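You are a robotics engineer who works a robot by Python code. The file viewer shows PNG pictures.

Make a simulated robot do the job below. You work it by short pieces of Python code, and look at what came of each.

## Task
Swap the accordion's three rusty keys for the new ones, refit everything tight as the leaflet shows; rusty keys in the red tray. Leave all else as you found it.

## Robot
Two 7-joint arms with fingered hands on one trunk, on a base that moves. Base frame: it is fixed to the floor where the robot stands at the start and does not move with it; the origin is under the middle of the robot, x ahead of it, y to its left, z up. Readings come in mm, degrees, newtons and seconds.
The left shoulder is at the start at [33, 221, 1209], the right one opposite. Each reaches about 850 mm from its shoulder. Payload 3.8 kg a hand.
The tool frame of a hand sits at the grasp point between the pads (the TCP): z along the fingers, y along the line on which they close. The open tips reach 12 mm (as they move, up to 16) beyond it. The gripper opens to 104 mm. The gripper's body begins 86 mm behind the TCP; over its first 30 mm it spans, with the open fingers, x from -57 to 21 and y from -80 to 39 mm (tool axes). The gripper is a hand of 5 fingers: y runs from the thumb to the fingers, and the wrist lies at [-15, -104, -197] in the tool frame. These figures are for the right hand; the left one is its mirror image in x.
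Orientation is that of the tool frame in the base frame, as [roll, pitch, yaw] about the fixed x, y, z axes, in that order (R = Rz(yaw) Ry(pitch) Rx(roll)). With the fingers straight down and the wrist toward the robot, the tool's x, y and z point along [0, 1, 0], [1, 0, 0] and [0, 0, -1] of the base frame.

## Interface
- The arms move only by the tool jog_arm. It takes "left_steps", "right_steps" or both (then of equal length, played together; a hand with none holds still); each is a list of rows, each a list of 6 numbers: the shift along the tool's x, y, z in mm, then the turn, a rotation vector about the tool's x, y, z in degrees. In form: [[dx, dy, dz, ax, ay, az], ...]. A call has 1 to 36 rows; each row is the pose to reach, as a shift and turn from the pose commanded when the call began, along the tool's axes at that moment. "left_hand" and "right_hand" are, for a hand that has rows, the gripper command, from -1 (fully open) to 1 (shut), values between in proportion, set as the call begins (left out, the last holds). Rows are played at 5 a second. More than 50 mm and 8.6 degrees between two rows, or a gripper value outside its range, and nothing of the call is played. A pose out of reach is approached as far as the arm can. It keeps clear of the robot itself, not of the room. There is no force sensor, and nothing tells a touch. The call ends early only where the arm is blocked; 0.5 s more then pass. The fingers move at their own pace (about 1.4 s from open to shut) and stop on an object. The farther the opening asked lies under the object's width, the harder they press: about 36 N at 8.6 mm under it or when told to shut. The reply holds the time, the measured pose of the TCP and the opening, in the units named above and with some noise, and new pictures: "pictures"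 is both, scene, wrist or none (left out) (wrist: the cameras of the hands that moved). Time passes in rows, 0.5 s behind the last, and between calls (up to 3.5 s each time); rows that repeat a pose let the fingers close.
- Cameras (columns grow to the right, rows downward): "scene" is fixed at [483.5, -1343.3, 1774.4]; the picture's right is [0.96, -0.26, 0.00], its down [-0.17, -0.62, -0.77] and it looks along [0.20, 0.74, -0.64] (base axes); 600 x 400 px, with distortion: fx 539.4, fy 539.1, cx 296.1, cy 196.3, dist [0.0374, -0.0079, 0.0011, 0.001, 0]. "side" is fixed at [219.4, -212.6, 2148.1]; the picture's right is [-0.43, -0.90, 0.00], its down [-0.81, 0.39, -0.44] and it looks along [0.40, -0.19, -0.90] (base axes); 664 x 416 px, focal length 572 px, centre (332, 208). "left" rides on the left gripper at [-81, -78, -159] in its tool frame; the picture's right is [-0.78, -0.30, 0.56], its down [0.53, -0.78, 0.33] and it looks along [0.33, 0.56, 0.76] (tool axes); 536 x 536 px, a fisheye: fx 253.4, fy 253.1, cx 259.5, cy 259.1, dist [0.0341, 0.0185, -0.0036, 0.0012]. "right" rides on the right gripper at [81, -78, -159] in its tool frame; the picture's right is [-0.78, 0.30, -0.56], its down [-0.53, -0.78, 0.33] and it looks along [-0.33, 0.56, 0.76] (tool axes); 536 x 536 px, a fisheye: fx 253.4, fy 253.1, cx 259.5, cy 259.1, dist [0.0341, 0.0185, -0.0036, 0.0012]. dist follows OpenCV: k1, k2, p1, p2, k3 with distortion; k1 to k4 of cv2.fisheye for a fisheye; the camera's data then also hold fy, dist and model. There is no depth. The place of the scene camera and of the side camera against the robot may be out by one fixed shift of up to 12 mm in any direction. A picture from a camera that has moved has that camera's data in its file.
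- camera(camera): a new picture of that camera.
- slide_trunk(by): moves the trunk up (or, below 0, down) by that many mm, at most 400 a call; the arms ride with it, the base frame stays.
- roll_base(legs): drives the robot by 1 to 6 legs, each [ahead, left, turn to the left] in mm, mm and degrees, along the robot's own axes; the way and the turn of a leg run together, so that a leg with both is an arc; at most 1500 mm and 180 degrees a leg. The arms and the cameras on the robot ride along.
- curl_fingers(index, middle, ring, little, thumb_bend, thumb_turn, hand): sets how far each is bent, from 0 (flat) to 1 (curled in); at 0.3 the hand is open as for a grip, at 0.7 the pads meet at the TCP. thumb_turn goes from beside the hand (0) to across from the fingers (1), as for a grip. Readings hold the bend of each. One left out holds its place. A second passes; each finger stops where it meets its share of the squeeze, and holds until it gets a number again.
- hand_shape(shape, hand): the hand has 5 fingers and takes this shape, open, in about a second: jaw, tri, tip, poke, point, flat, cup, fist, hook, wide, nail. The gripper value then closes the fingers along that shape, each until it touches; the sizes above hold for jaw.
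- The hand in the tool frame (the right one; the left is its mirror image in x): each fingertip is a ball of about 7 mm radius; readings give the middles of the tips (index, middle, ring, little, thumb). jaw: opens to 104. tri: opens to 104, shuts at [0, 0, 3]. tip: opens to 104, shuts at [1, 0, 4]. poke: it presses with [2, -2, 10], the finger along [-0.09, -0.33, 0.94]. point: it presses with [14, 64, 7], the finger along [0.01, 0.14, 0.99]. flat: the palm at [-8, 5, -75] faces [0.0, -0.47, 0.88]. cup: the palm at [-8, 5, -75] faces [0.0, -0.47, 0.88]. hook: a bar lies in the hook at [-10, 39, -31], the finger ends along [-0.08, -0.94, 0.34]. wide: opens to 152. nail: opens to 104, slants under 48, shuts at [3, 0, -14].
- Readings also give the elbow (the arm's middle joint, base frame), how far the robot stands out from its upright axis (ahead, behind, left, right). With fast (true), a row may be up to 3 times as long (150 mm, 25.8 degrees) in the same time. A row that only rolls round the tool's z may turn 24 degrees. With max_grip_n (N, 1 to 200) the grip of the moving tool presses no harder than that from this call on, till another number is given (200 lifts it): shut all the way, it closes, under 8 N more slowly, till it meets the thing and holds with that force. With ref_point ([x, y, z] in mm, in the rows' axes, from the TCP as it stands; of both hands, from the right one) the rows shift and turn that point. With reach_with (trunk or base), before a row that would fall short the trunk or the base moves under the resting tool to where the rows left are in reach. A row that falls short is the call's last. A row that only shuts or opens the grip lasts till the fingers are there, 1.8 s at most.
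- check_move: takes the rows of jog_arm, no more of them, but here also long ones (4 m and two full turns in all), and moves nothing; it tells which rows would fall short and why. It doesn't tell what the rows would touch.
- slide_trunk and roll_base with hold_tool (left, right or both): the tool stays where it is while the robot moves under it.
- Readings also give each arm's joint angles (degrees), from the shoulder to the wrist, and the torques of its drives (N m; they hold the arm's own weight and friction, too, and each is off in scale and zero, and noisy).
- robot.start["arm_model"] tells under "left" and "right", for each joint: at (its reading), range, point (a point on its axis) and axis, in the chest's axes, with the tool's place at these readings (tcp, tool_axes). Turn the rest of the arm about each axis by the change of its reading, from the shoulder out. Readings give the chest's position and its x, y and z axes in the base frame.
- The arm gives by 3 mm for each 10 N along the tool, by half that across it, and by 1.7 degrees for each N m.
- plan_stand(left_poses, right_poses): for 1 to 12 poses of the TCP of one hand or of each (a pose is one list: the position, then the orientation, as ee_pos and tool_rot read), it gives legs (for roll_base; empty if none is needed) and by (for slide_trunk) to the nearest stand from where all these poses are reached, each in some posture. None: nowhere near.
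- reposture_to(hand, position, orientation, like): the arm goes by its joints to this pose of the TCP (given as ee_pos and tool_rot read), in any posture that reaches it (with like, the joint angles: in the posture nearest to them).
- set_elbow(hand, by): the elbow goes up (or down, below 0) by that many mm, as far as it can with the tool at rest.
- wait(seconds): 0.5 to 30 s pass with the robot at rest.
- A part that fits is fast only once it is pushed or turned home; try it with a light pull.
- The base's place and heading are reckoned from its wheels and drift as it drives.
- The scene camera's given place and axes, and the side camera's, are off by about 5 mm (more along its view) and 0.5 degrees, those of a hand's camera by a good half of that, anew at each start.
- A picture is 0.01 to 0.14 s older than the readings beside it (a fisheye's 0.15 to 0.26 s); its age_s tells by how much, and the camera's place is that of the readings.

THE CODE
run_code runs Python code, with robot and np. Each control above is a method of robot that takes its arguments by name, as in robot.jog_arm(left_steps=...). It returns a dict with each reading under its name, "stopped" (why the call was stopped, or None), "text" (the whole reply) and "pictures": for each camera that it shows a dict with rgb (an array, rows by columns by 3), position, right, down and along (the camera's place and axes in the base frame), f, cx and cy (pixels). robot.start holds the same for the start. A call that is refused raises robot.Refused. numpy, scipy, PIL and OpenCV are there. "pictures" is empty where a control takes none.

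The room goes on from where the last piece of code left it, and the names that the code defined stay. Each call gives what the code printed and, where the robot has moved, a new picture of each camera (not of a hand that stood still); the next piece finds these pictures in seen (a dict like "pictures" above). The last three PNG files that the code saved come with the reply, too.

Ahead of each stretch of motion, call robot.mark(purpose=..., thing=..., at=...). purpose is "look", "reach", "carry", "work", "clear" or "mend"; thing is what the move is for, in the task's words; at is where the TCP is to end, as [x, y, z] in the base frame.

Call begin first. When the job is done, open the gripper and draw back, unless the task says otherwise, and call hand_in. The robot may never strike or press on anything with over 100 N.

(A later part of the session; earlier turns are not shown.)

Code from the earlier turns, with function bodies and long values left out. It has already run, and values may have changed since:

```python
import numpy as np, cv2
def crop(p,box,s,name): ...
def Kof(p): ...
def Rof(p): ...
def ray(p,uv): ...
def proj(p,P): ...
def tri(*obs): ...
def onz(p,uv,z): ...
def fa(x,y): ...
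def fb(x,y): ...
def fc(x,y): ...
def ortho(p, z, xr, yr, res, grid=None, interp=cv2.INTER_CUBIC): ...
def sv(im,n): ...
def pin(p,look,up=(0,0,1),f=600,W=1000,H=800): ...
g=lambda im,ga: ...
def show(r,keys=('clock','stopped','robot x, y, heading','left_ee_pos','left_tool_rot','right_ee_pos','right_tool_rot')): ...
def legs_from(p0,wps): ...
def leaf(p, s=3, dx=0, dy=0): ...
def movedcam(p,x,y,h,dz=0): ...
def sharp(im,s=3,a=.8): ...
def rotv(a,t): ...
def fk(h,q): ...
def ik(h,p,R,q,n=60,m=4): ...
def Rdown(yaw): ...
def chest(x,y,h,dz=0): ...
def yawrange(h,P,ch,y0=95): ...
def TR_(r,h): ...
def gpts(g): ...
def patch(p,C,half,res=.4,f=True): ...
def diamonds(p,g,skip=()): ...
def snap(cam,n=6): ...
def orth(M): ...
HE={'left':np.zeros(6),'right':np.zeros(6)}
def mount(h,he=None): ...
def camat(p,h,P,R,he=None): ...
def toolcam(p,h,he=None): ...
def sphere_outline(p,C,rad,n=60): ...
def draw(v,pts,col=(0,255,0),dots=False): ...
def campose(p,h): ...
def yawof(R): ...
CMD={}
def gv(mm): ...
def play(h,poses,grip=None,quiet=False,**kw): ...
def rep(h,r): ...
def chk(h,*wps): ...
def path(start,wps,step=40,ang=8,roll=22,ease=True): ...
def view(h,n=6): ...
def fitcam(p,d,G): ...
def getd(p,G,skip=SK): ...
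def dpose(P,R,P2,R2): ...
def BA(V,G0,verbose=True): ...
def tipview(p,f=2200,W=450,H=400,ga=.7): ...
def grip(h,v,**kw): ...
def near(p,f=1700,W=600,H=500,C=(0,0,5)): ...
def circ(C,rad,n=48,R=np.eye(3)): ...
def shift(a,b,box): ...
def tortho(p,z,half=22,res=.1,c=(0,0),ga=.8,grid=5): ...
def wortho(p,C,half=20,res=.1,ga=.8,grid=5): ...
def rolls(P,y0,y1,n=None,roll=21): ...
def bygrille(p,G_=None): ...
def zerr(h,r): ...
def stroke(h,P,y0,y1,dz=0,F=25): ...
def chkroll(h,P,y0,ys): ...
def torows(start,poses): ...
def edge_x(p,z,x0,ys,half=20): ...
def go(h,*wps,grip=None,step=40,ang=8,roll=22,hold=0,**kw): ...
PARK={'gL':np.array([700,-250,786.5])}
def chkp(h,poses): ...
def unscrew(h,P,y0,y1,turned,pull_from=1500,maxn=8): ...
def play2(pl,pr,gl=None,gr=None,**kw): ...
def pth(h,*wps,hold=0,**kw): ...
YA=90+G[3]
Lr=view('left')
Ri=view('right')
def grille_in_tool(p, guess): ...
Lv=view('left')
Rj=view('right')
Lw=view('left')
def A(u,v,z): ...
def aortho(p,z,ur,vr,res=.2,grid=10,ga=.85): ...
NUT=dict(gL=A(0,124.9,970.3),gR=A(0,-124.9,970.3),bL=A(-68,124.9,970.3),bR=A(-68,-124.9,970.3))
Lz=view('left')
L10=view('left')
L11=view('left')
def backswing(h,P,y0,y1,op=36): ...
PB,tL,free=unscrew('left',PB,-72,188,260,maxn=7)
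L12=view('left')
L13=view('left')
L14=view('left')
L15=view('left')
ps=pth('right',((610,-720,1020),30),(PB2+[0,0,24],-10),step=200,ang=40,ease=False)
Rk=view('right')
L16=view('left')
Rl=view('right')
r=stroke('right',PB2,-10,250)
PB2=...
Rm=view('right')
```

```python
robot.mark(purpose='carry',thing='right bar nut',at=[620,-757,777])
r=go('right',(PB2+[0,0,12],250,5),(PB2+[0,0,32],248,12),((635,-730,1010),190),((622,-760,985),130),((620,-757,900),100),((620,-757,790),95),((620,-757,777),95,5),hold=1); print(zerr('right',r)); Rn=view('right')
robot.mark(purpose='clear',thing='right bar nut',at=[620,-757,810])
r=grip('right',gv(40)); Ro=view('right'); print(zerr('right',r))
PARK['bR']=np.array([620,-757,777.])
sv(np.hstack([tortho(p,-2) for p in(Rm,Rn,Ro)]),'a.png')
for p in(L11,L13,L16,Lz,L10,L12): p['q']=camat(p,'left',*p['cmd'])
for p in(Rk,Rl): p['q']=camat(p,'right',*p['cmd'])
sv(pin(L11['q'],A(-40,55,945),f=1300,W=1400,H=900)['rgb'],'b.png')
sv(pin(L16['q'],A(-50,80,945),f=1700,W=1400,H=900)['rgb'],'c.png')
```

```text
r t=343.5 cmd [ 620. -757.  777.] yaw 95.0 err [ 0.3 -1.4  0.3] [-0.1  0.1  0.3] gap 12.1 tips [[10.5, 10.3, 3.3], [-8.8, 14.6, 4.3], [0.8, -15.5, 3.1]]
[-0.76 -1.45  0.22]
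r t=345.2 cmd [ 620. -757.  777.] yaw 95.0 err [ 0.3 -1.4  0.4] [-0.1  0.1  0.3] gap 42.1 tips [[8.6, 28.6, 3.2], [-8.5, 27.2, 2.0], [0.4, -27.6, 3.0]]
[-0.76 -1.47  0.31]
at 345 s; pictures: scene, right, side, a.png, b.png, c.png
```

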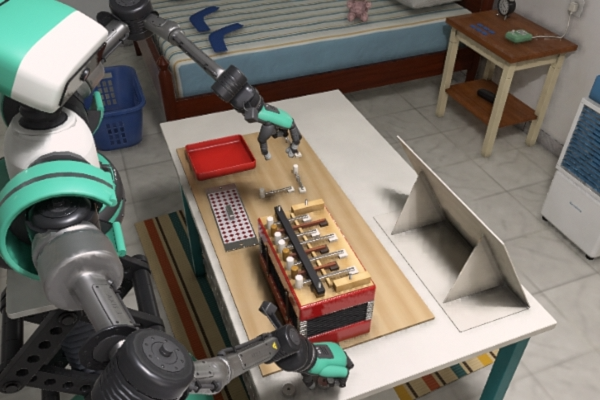

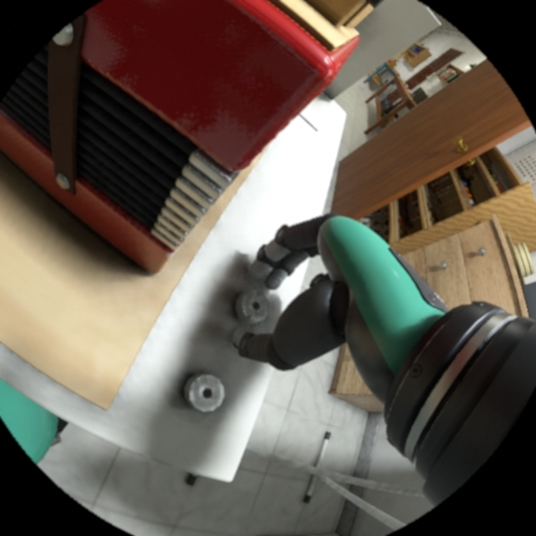

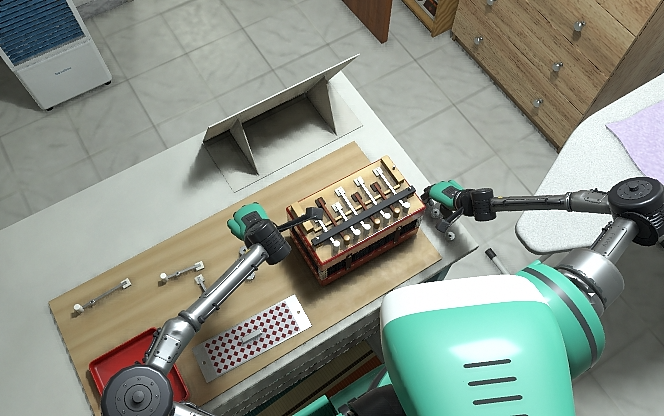

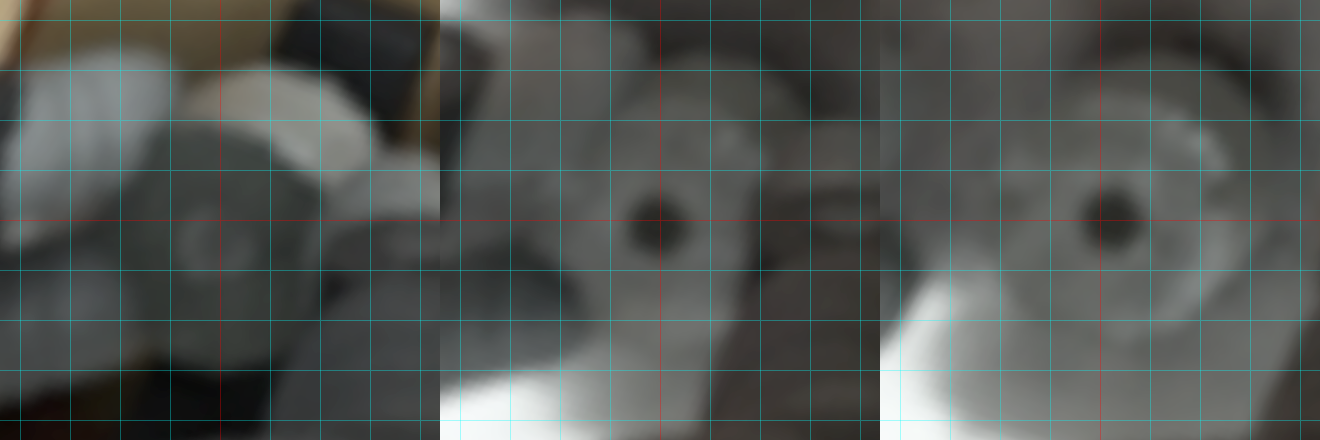

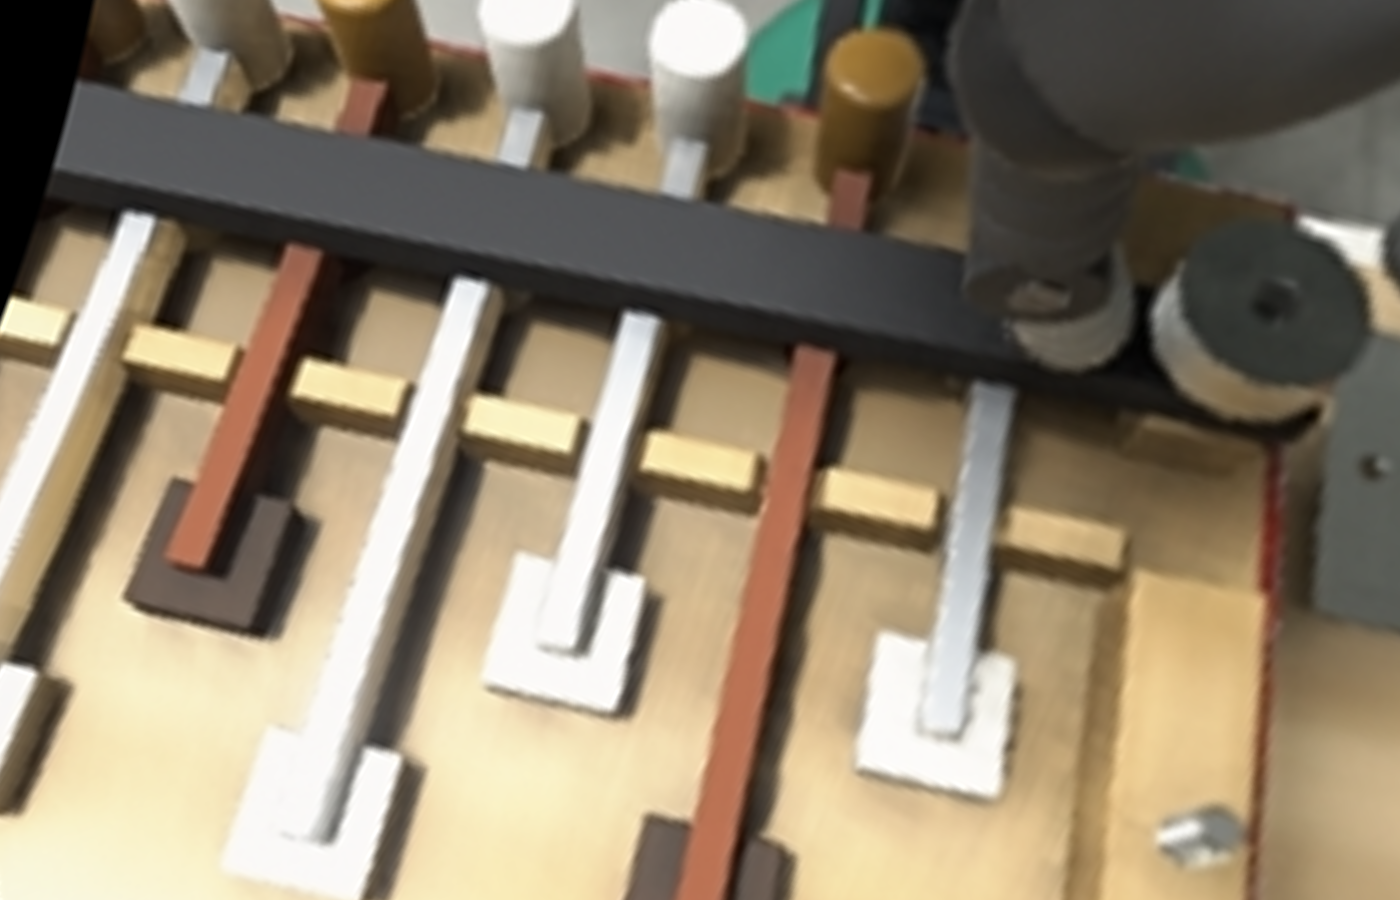

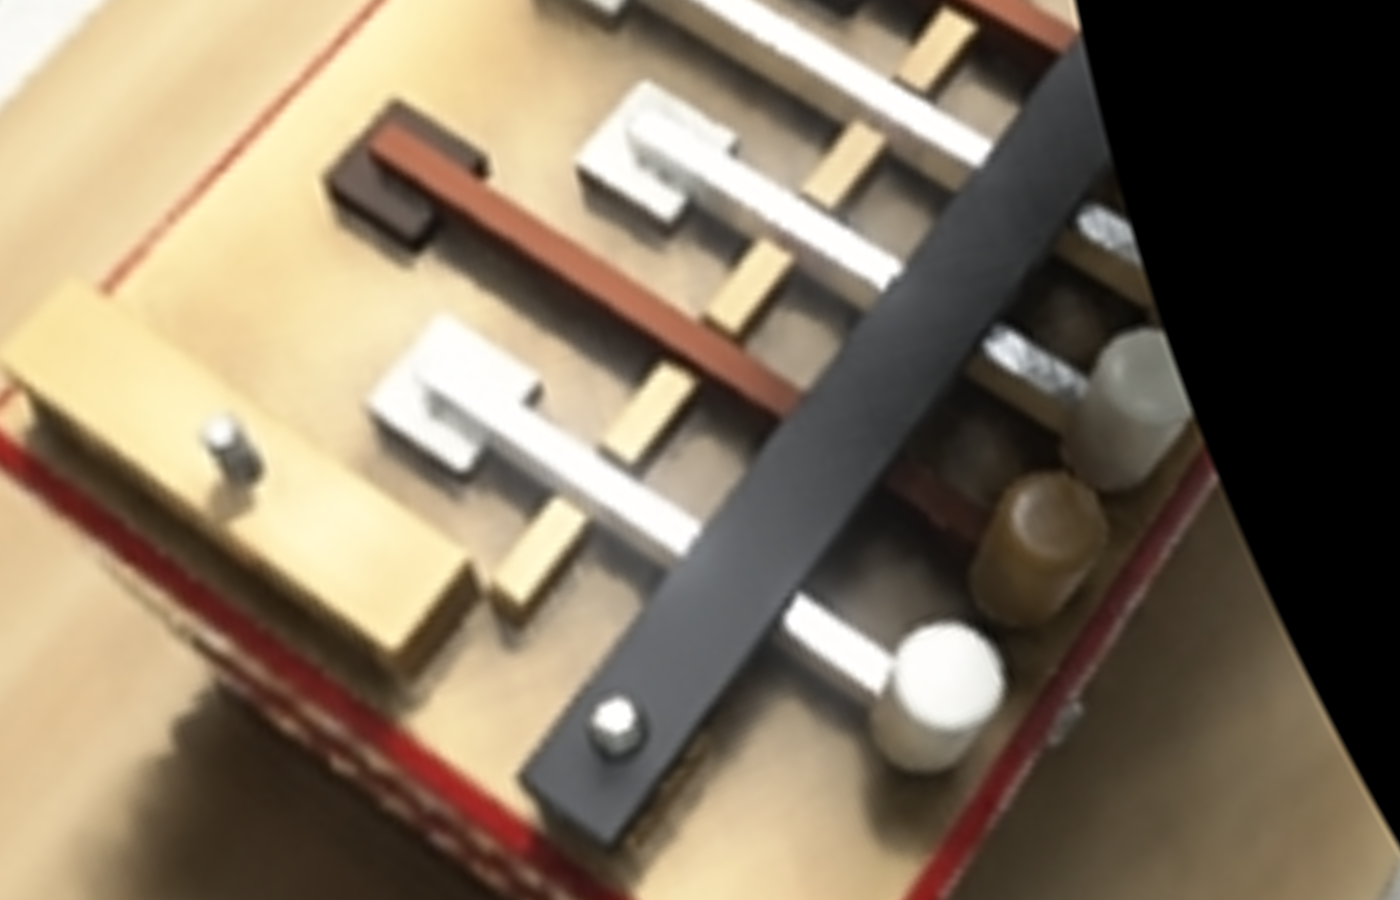

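```python
def profile(p,T,x0=0,yr=(-80,70),zr=(-110,25),res=.2,ga=.6):
    P_,R_=T; ys=np.arange(yr[0],yr[1],res); zs=np.arange(zr[0],zr[1],res); Y,Z=np.meshgrid(ys,zs)
    W=np.c_[np.full(Y.size,x0),Y.ravel(),Z.ravel()]@R_.T+P_
    uv=proj(p,W).astype(np.float32); im=cv2.remap(np.asarray(p['rgb']).astype(np.uint8),uv[:,0].reshape(Y.shape),uv[:,1].reshape(Y.shape),cv2.INTER_CUBIC)
    im=np.ascontiguousarray(g(im,ga)); ov=im.copy()
    for y in range(-80,71,10):
        t=int((y-yr[0])/res); cv2.line(ov,(t,0),(t,im.shape[0]),(255,0,0) if y==0 else (0,255,255),1)
    for z in range(-110,26,10):
        t=int((z-zr[0])/res); cv2.line(ov,(0,t),(im.shape[1],t),(255,0,0) if z==0 else (0,255,255),1)
    return cv2.addWeighted(ov,.3,im,.7,0)
I3=(np.zeros(3),np.eye(3))
sv(np.hstack([profile(Ri['q'],Lr['tool']),profile(Rj['q'],Lv['cmd'])]),'a.png')
sv(np.hstack([profile(toolcam(Lr,'left'),I3),profile(toolcam(Lw,'left'),I3)]),'b.png')
sv(np.vstack([aortho(p['q'],946,(-115,55),(0,145),.2) for p in (L11,L16)]).copy(),'c.png')
```

```text
at 345 s; pictures: a.png, b.png, c.png
```

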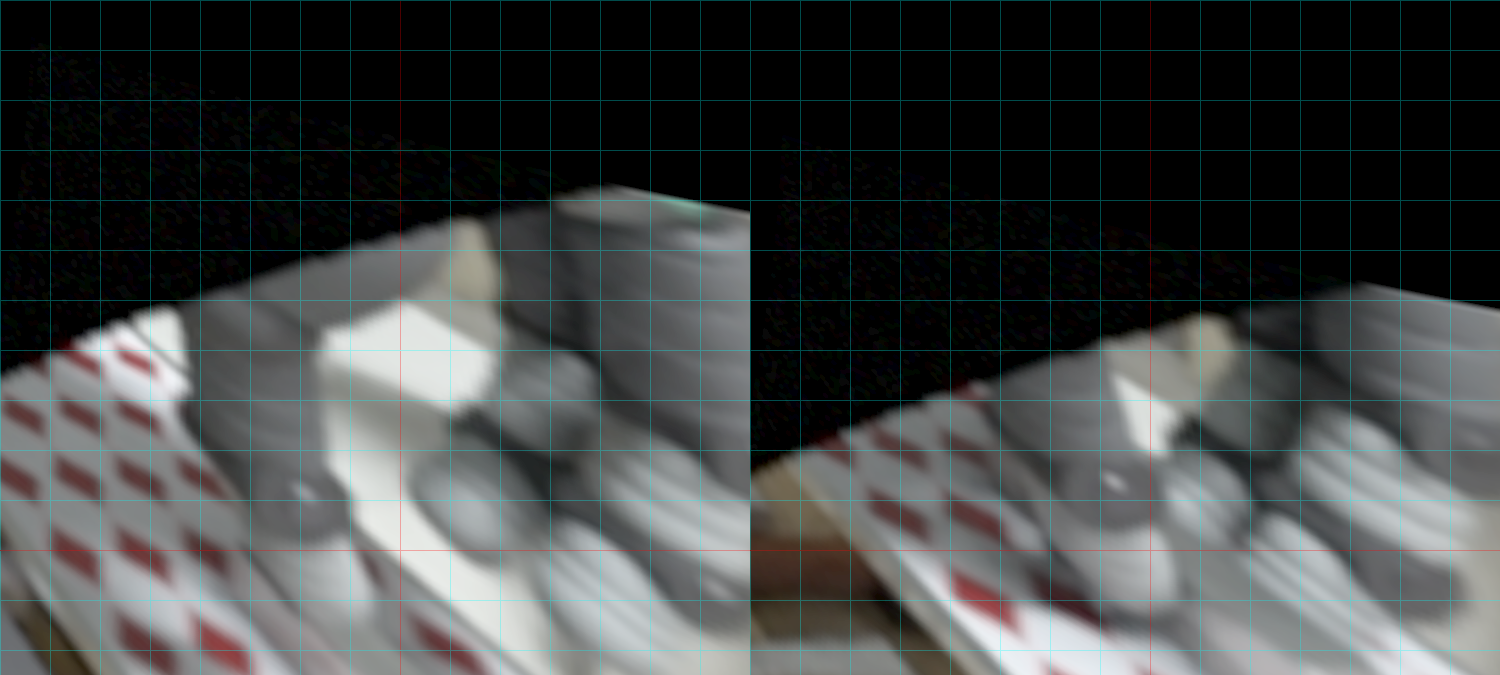

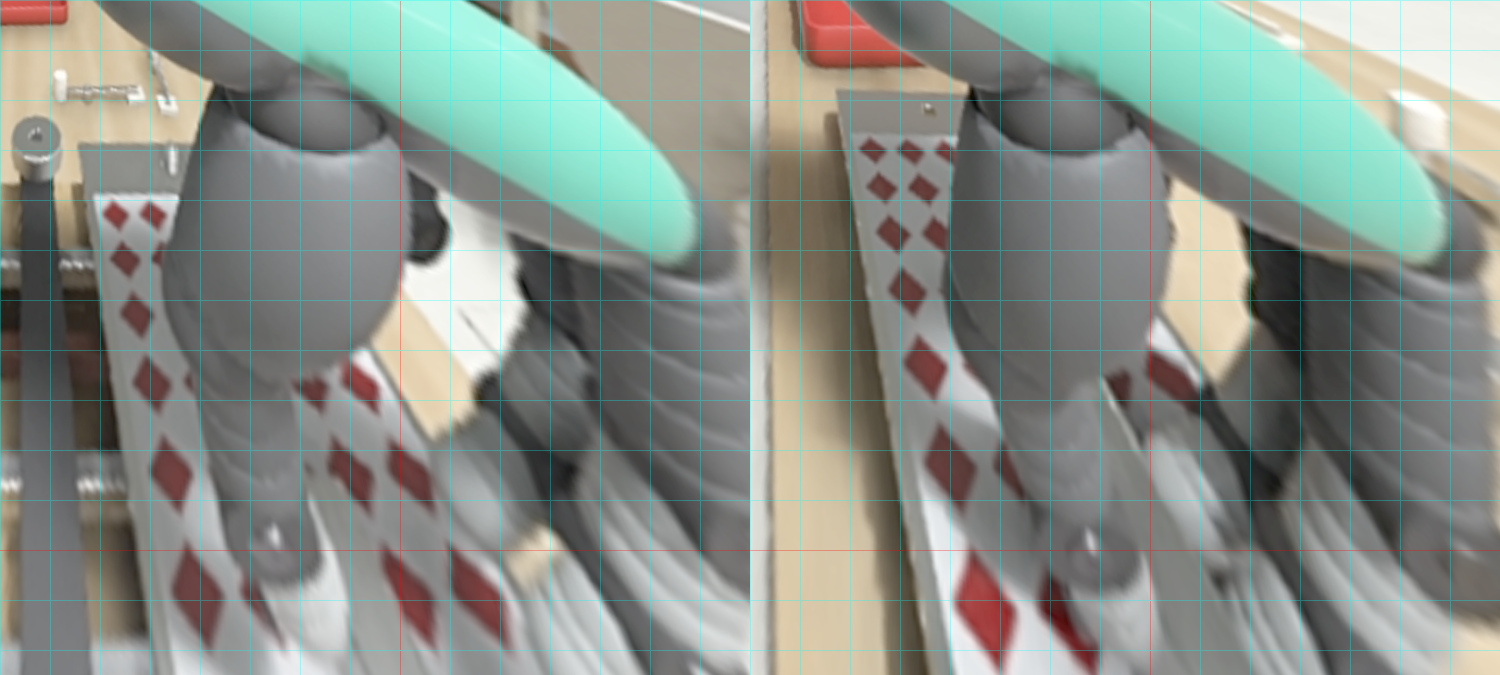

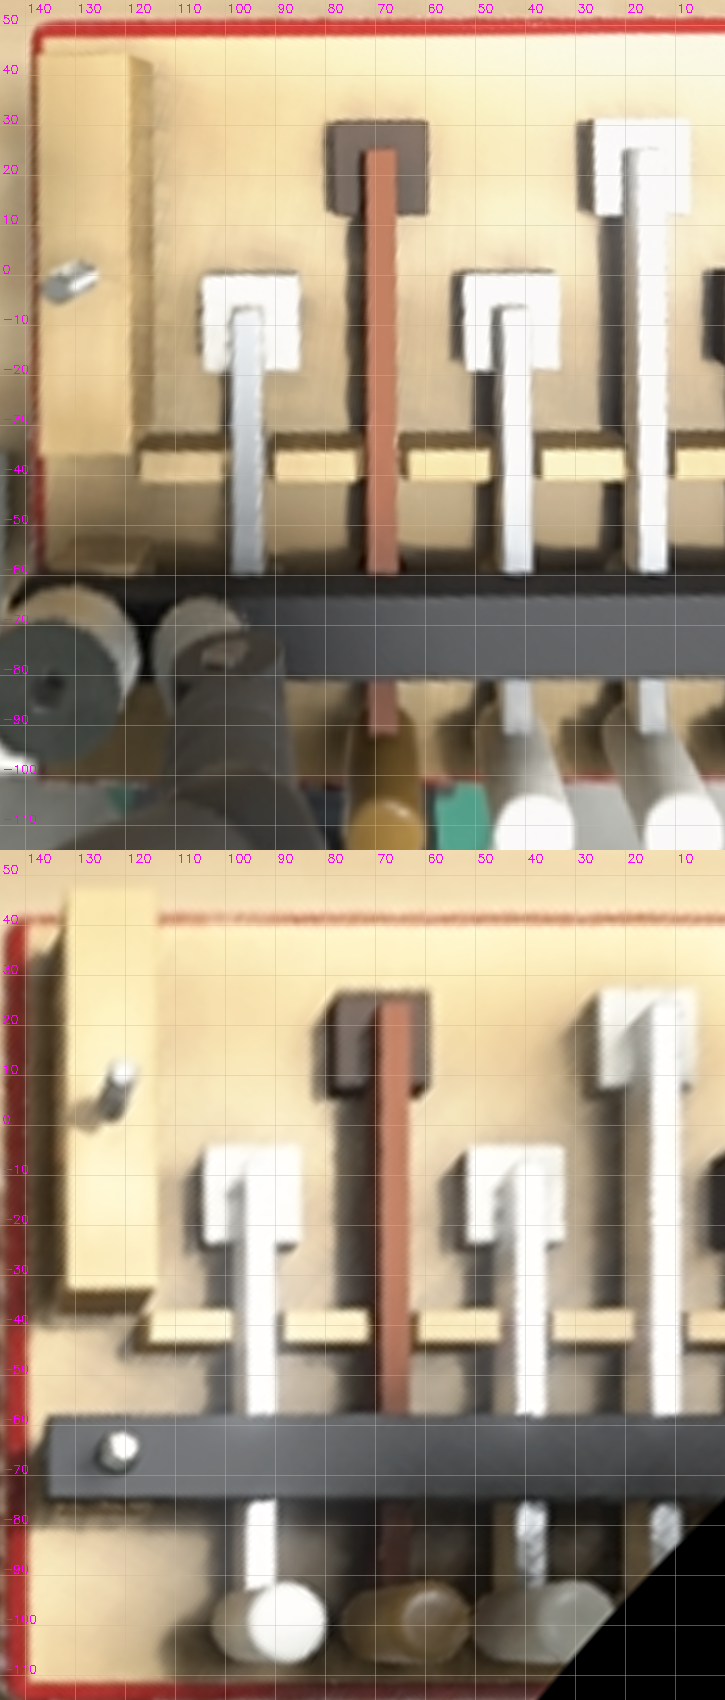

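```python
PARK['bR']=np.array([620,-757,777.])
BAR=A(-68,0,955)
robot.mark(purpose='reach',thing='bar',at=BAR.tolist())
r=play2(pth('left',((645,-480,1020),YA),(BAR+[0,0,28],YA,25),hold=2),pth('right',((620,-757,810),95,16),((612,-768,960),90),((590,-775,1010),80),hold=2),gl=gv(25))
L17=view('left'); Rp=view('right')
for p in(L17,Rp): p['q']=camat(p,p['h'],*p['cmd'])
sv(np.vstack([aortho(p['q'],z,(-118,-45),(-145,145),.2) for p,z in ((L17,964),(L17,957),(Rp,964))]),'a.png')
sv(tortho(L17,26,half=40,res=.12),'b.png')
```

```text
l t=347.7 cmd [ 636.7 -538.5  983. ] yaw 91.4 err [-0.7 -0.5 -0.2] [-0.1  0.1 -0.2] gap 25.1 tips [[-9.2, 19.1, 4.7], [9.1, 18.2, 4.0], [0.0, -19.8, 2.8]]
r t=347.7 cmd [ 590. -775. 1010.] yaw 80.0 err [-0.7 -1.   0.9] [-0.1 -0.1  0. ] gap 42.1 tips [[8.6, 28.6, 3.2], [-8.5, 27.2, 2.0], [0.4, -27.6, 3.0]]
at 348 s; pictures: scene, right, left, side, a.png, b.png
```

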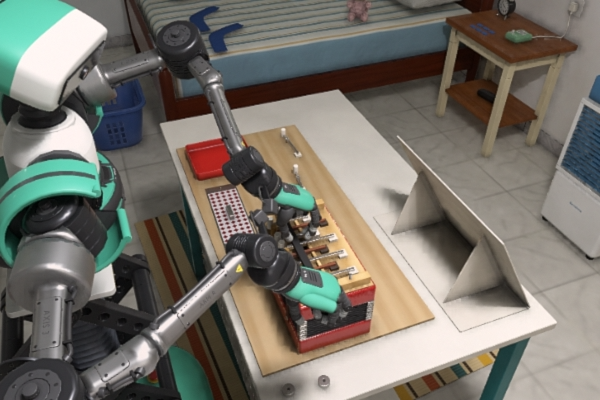

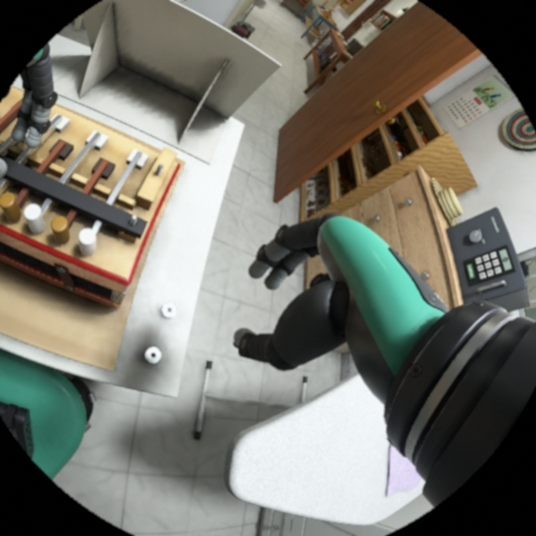

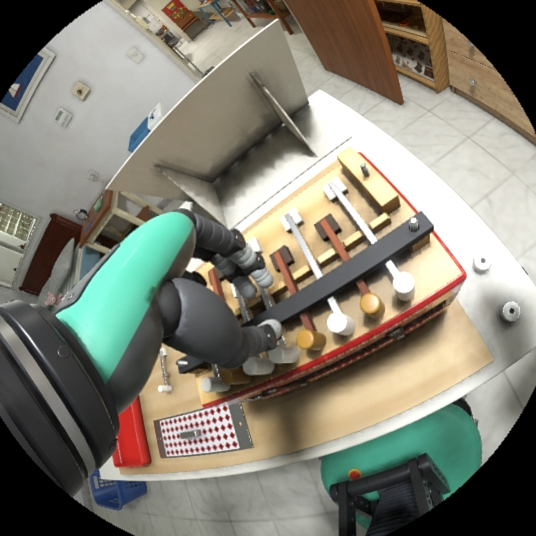

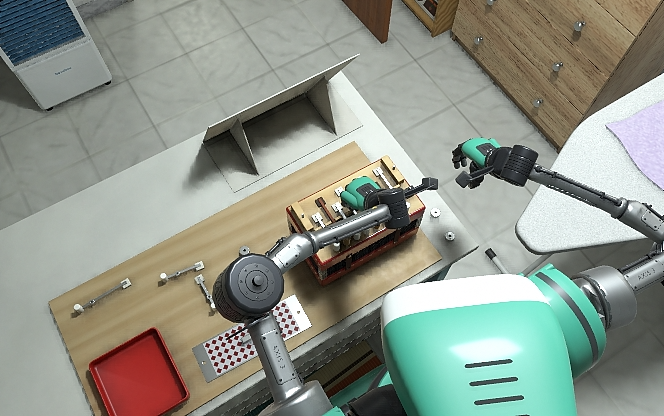

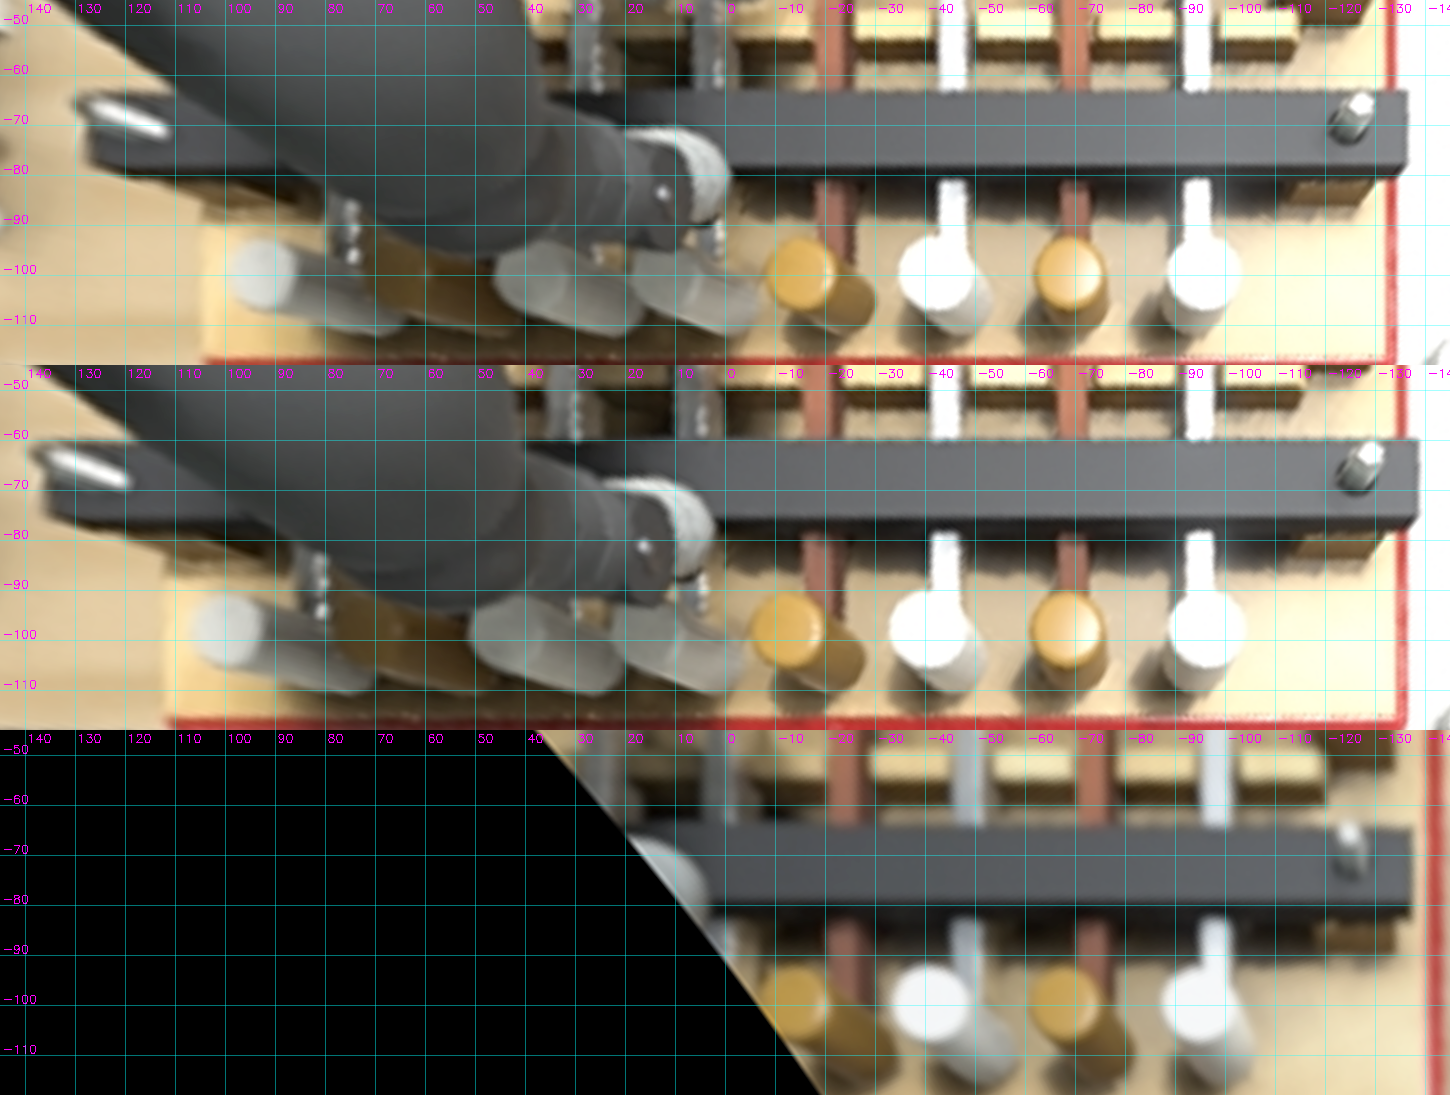

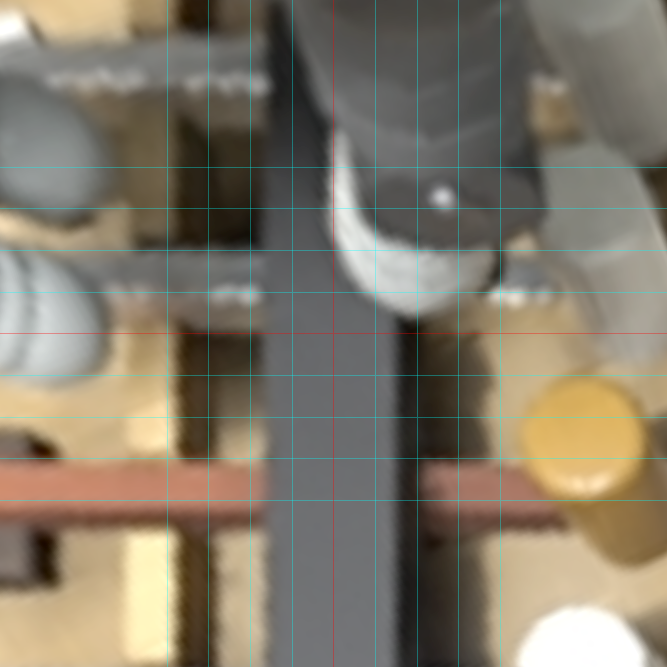

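```python
HE['left']=HE['left']+[1.0,-.2,0,0,0,0]
B0=A(-66.3,0,955.3)
r=go('left',(B0+[0,0,14],YA,14),(B0,YA,7),hold=1); print(zerr('left',r))
r=grip('left',1,max_grip_n=20); L18=view('left'); print(zerr('left',r))
robot.mark(purpose='carry',thing='bar',at=[835,-260,782])
r=go('left',(B0+[0,0,6],YA,2),hold=2); print(zerr('left',r)); L19=view('left'); Rq=view('right')
Rq['q']=camat(Rq,'right',*Rq['cmd'])
sv(np.vstack([aortho(camat(p,'left',*p['cmd']),z,(-100,-45),(-145,145),.2) for p,z in ((L18,957),(L19,963))]),'a.png')
sv(pin(Rq['q'],A(-68,-70,957),f=2000,W=1300,H=700)['rgb'],'b.png')
```

```text
l t=348.8 cmd [ 638.4 -538.4  955.3] yaw 91.4 err [-0.7 -0.3 -0.5] [-0.1  0.1 -0.2] gap 25.1 tips [[-9.2, 19.1, 4.7], [9.1, 18.2, 4.0], [0.0, -19.8, 2.8]]
[-0.63 -0.35 -0.39]
l t=349.9 cmd [ 638.4 -538.4  955.3] yaw 91.4 err [-1.  -0.5 -0.4] [-0.1  0.1 -0.2] gap 12.1 tips [[-8.6, 11.6, 4.2], [9.0, 12.6, 3.5], [0.0, -13.8, 1.5]]
[-1.09 -0.58 -0.39]
l t=351.2 cmd [ 638.4 -538.4  961.3] yaw 91.4 err [-0.8  0.  -1.1] [-0.1  0.1 -0.2] gap 10.4 tips [[-8.6, 11.6, 4.2], [9.4, 11.7, 4.5], [-0.3, -14.4, 2.6]]
[-1.13 -0.22 -0.65]
at 351 s; pictures: scene, left, side, a.png, b.png
```

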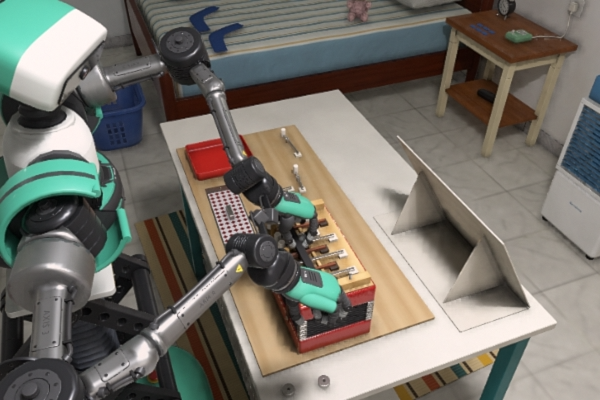

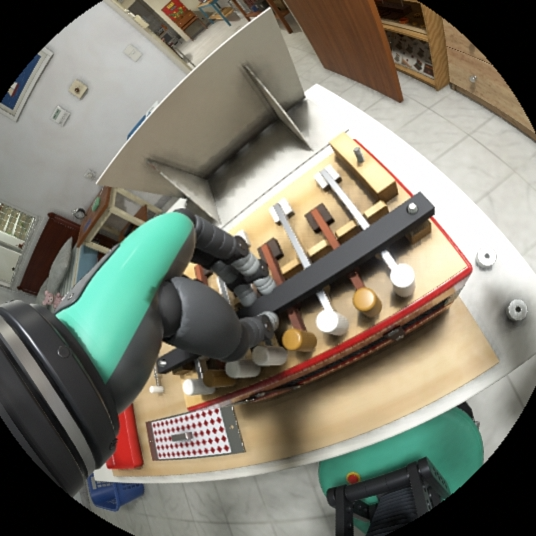

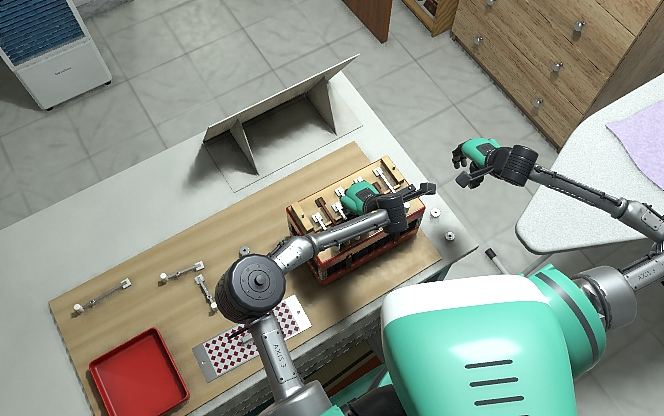

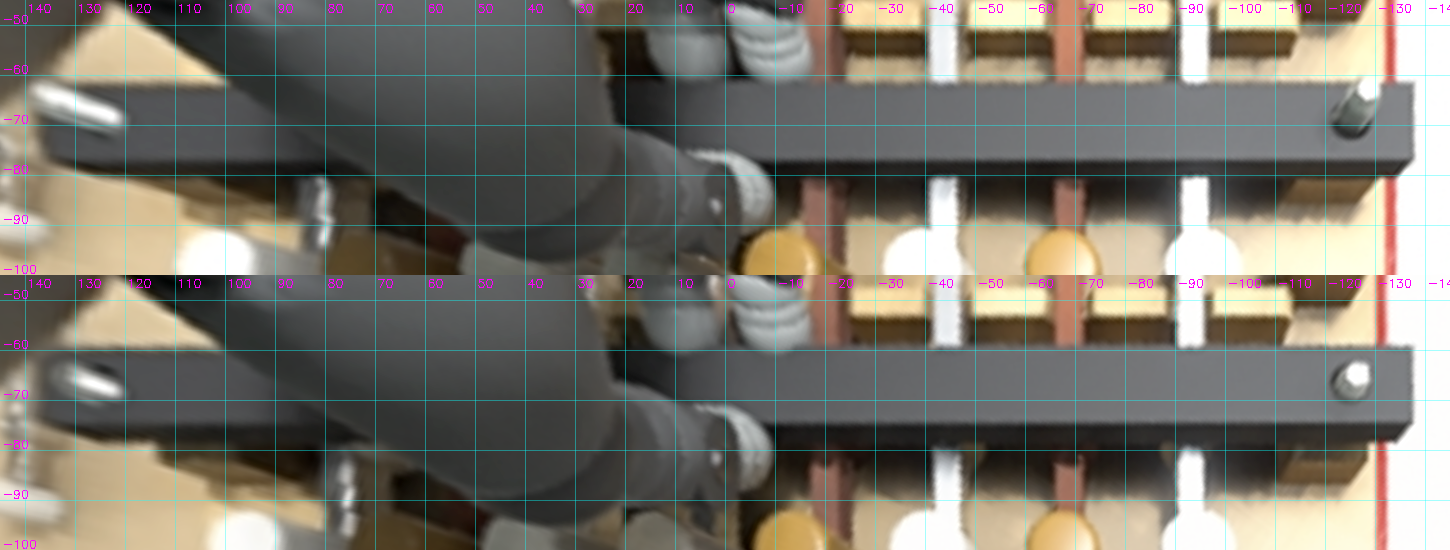

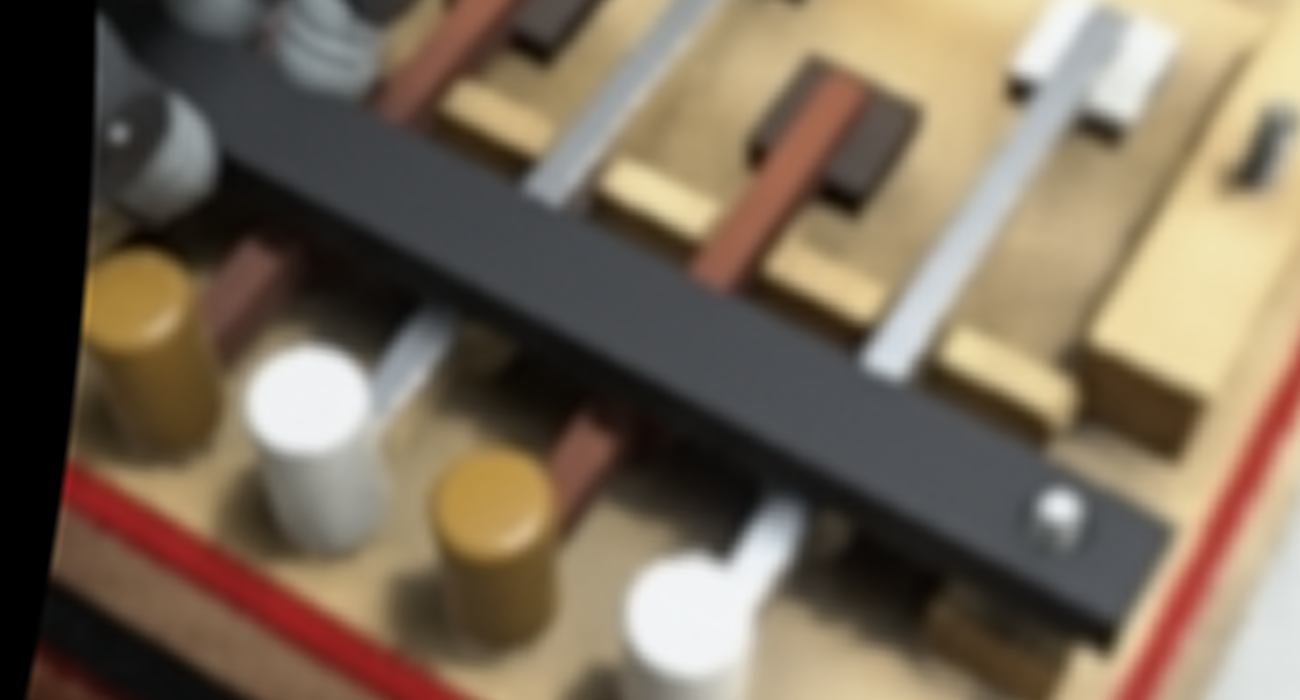

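```python
r=go('left',(B0+[0,0,24],YA,4),(B0+[0,0,50],YA,13),hold=2); L20=view('left')
wps=(((720,-400,1005),YA),((815,-270,975),YA),((835,-258,900),YA),((835,-258,805),YA))
chkp('left',path(CMD['left'],wps,step=200,ease=False))
r=go('left',*wps,hold=2); L21=view('left'); print(r['left_joint angles'],r['left_elbow'],r['chest position'])
Rr=view('right'); Rr['q']=camat(Rr,'right',*Rr['cmd']); L20['q']=camat(L20,'left',*L20['cmd'])
def bartool(p,z): return ortho(toolcam(p,'left'),z,(-150,150),(-25,25),.2,10).transpose(1,0,2).copy()
sv(np.vstack([g(bartool(p,-1.7),.7) for p in(L19,L20,L21)]),'a.png')
sv(np.vstack([aortho(p['q'],946,(-115,-30),(-145,145),.2) for p in (L20,Rr)]),'b.png')
sv(pin(Rr['q'],A(-68,-60,950),f=2200,W=1300,H=700)['rgb'],'c.png')
```

```text
l t=353.3 cmd [ 638.4 -538.4 1005.3] yaw 91.4 err [-0.3  0.1 -0.8] [-0.1  0.1 -0.2] gap 10.7 tips [[-8.3, 11.4, 3.8], [10.0, 11.0, 3.8], [-0.3, -14.4, 2.6]]
every row is in reach
l t=357.0 cmd [ 835. -258.  805.] yaw 91.4 err [-0.3  0.2 -2.6] [-0.1  0.1 -0.2] gap 10.6 tips [[-8.0, 10.9, 4.2], [10.0, 11.0, 3.8], [1.2, -13.9, 2.7]]
[87.5, 20.4, -118.8, 58.8, 63.6, -34.4, 62.0] [475.1, -111.1, 1159.4] [173.7, -424.4, 1212.8]
at 357 s; pictures: scene, left, side, a.png, b.png, c.png
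```

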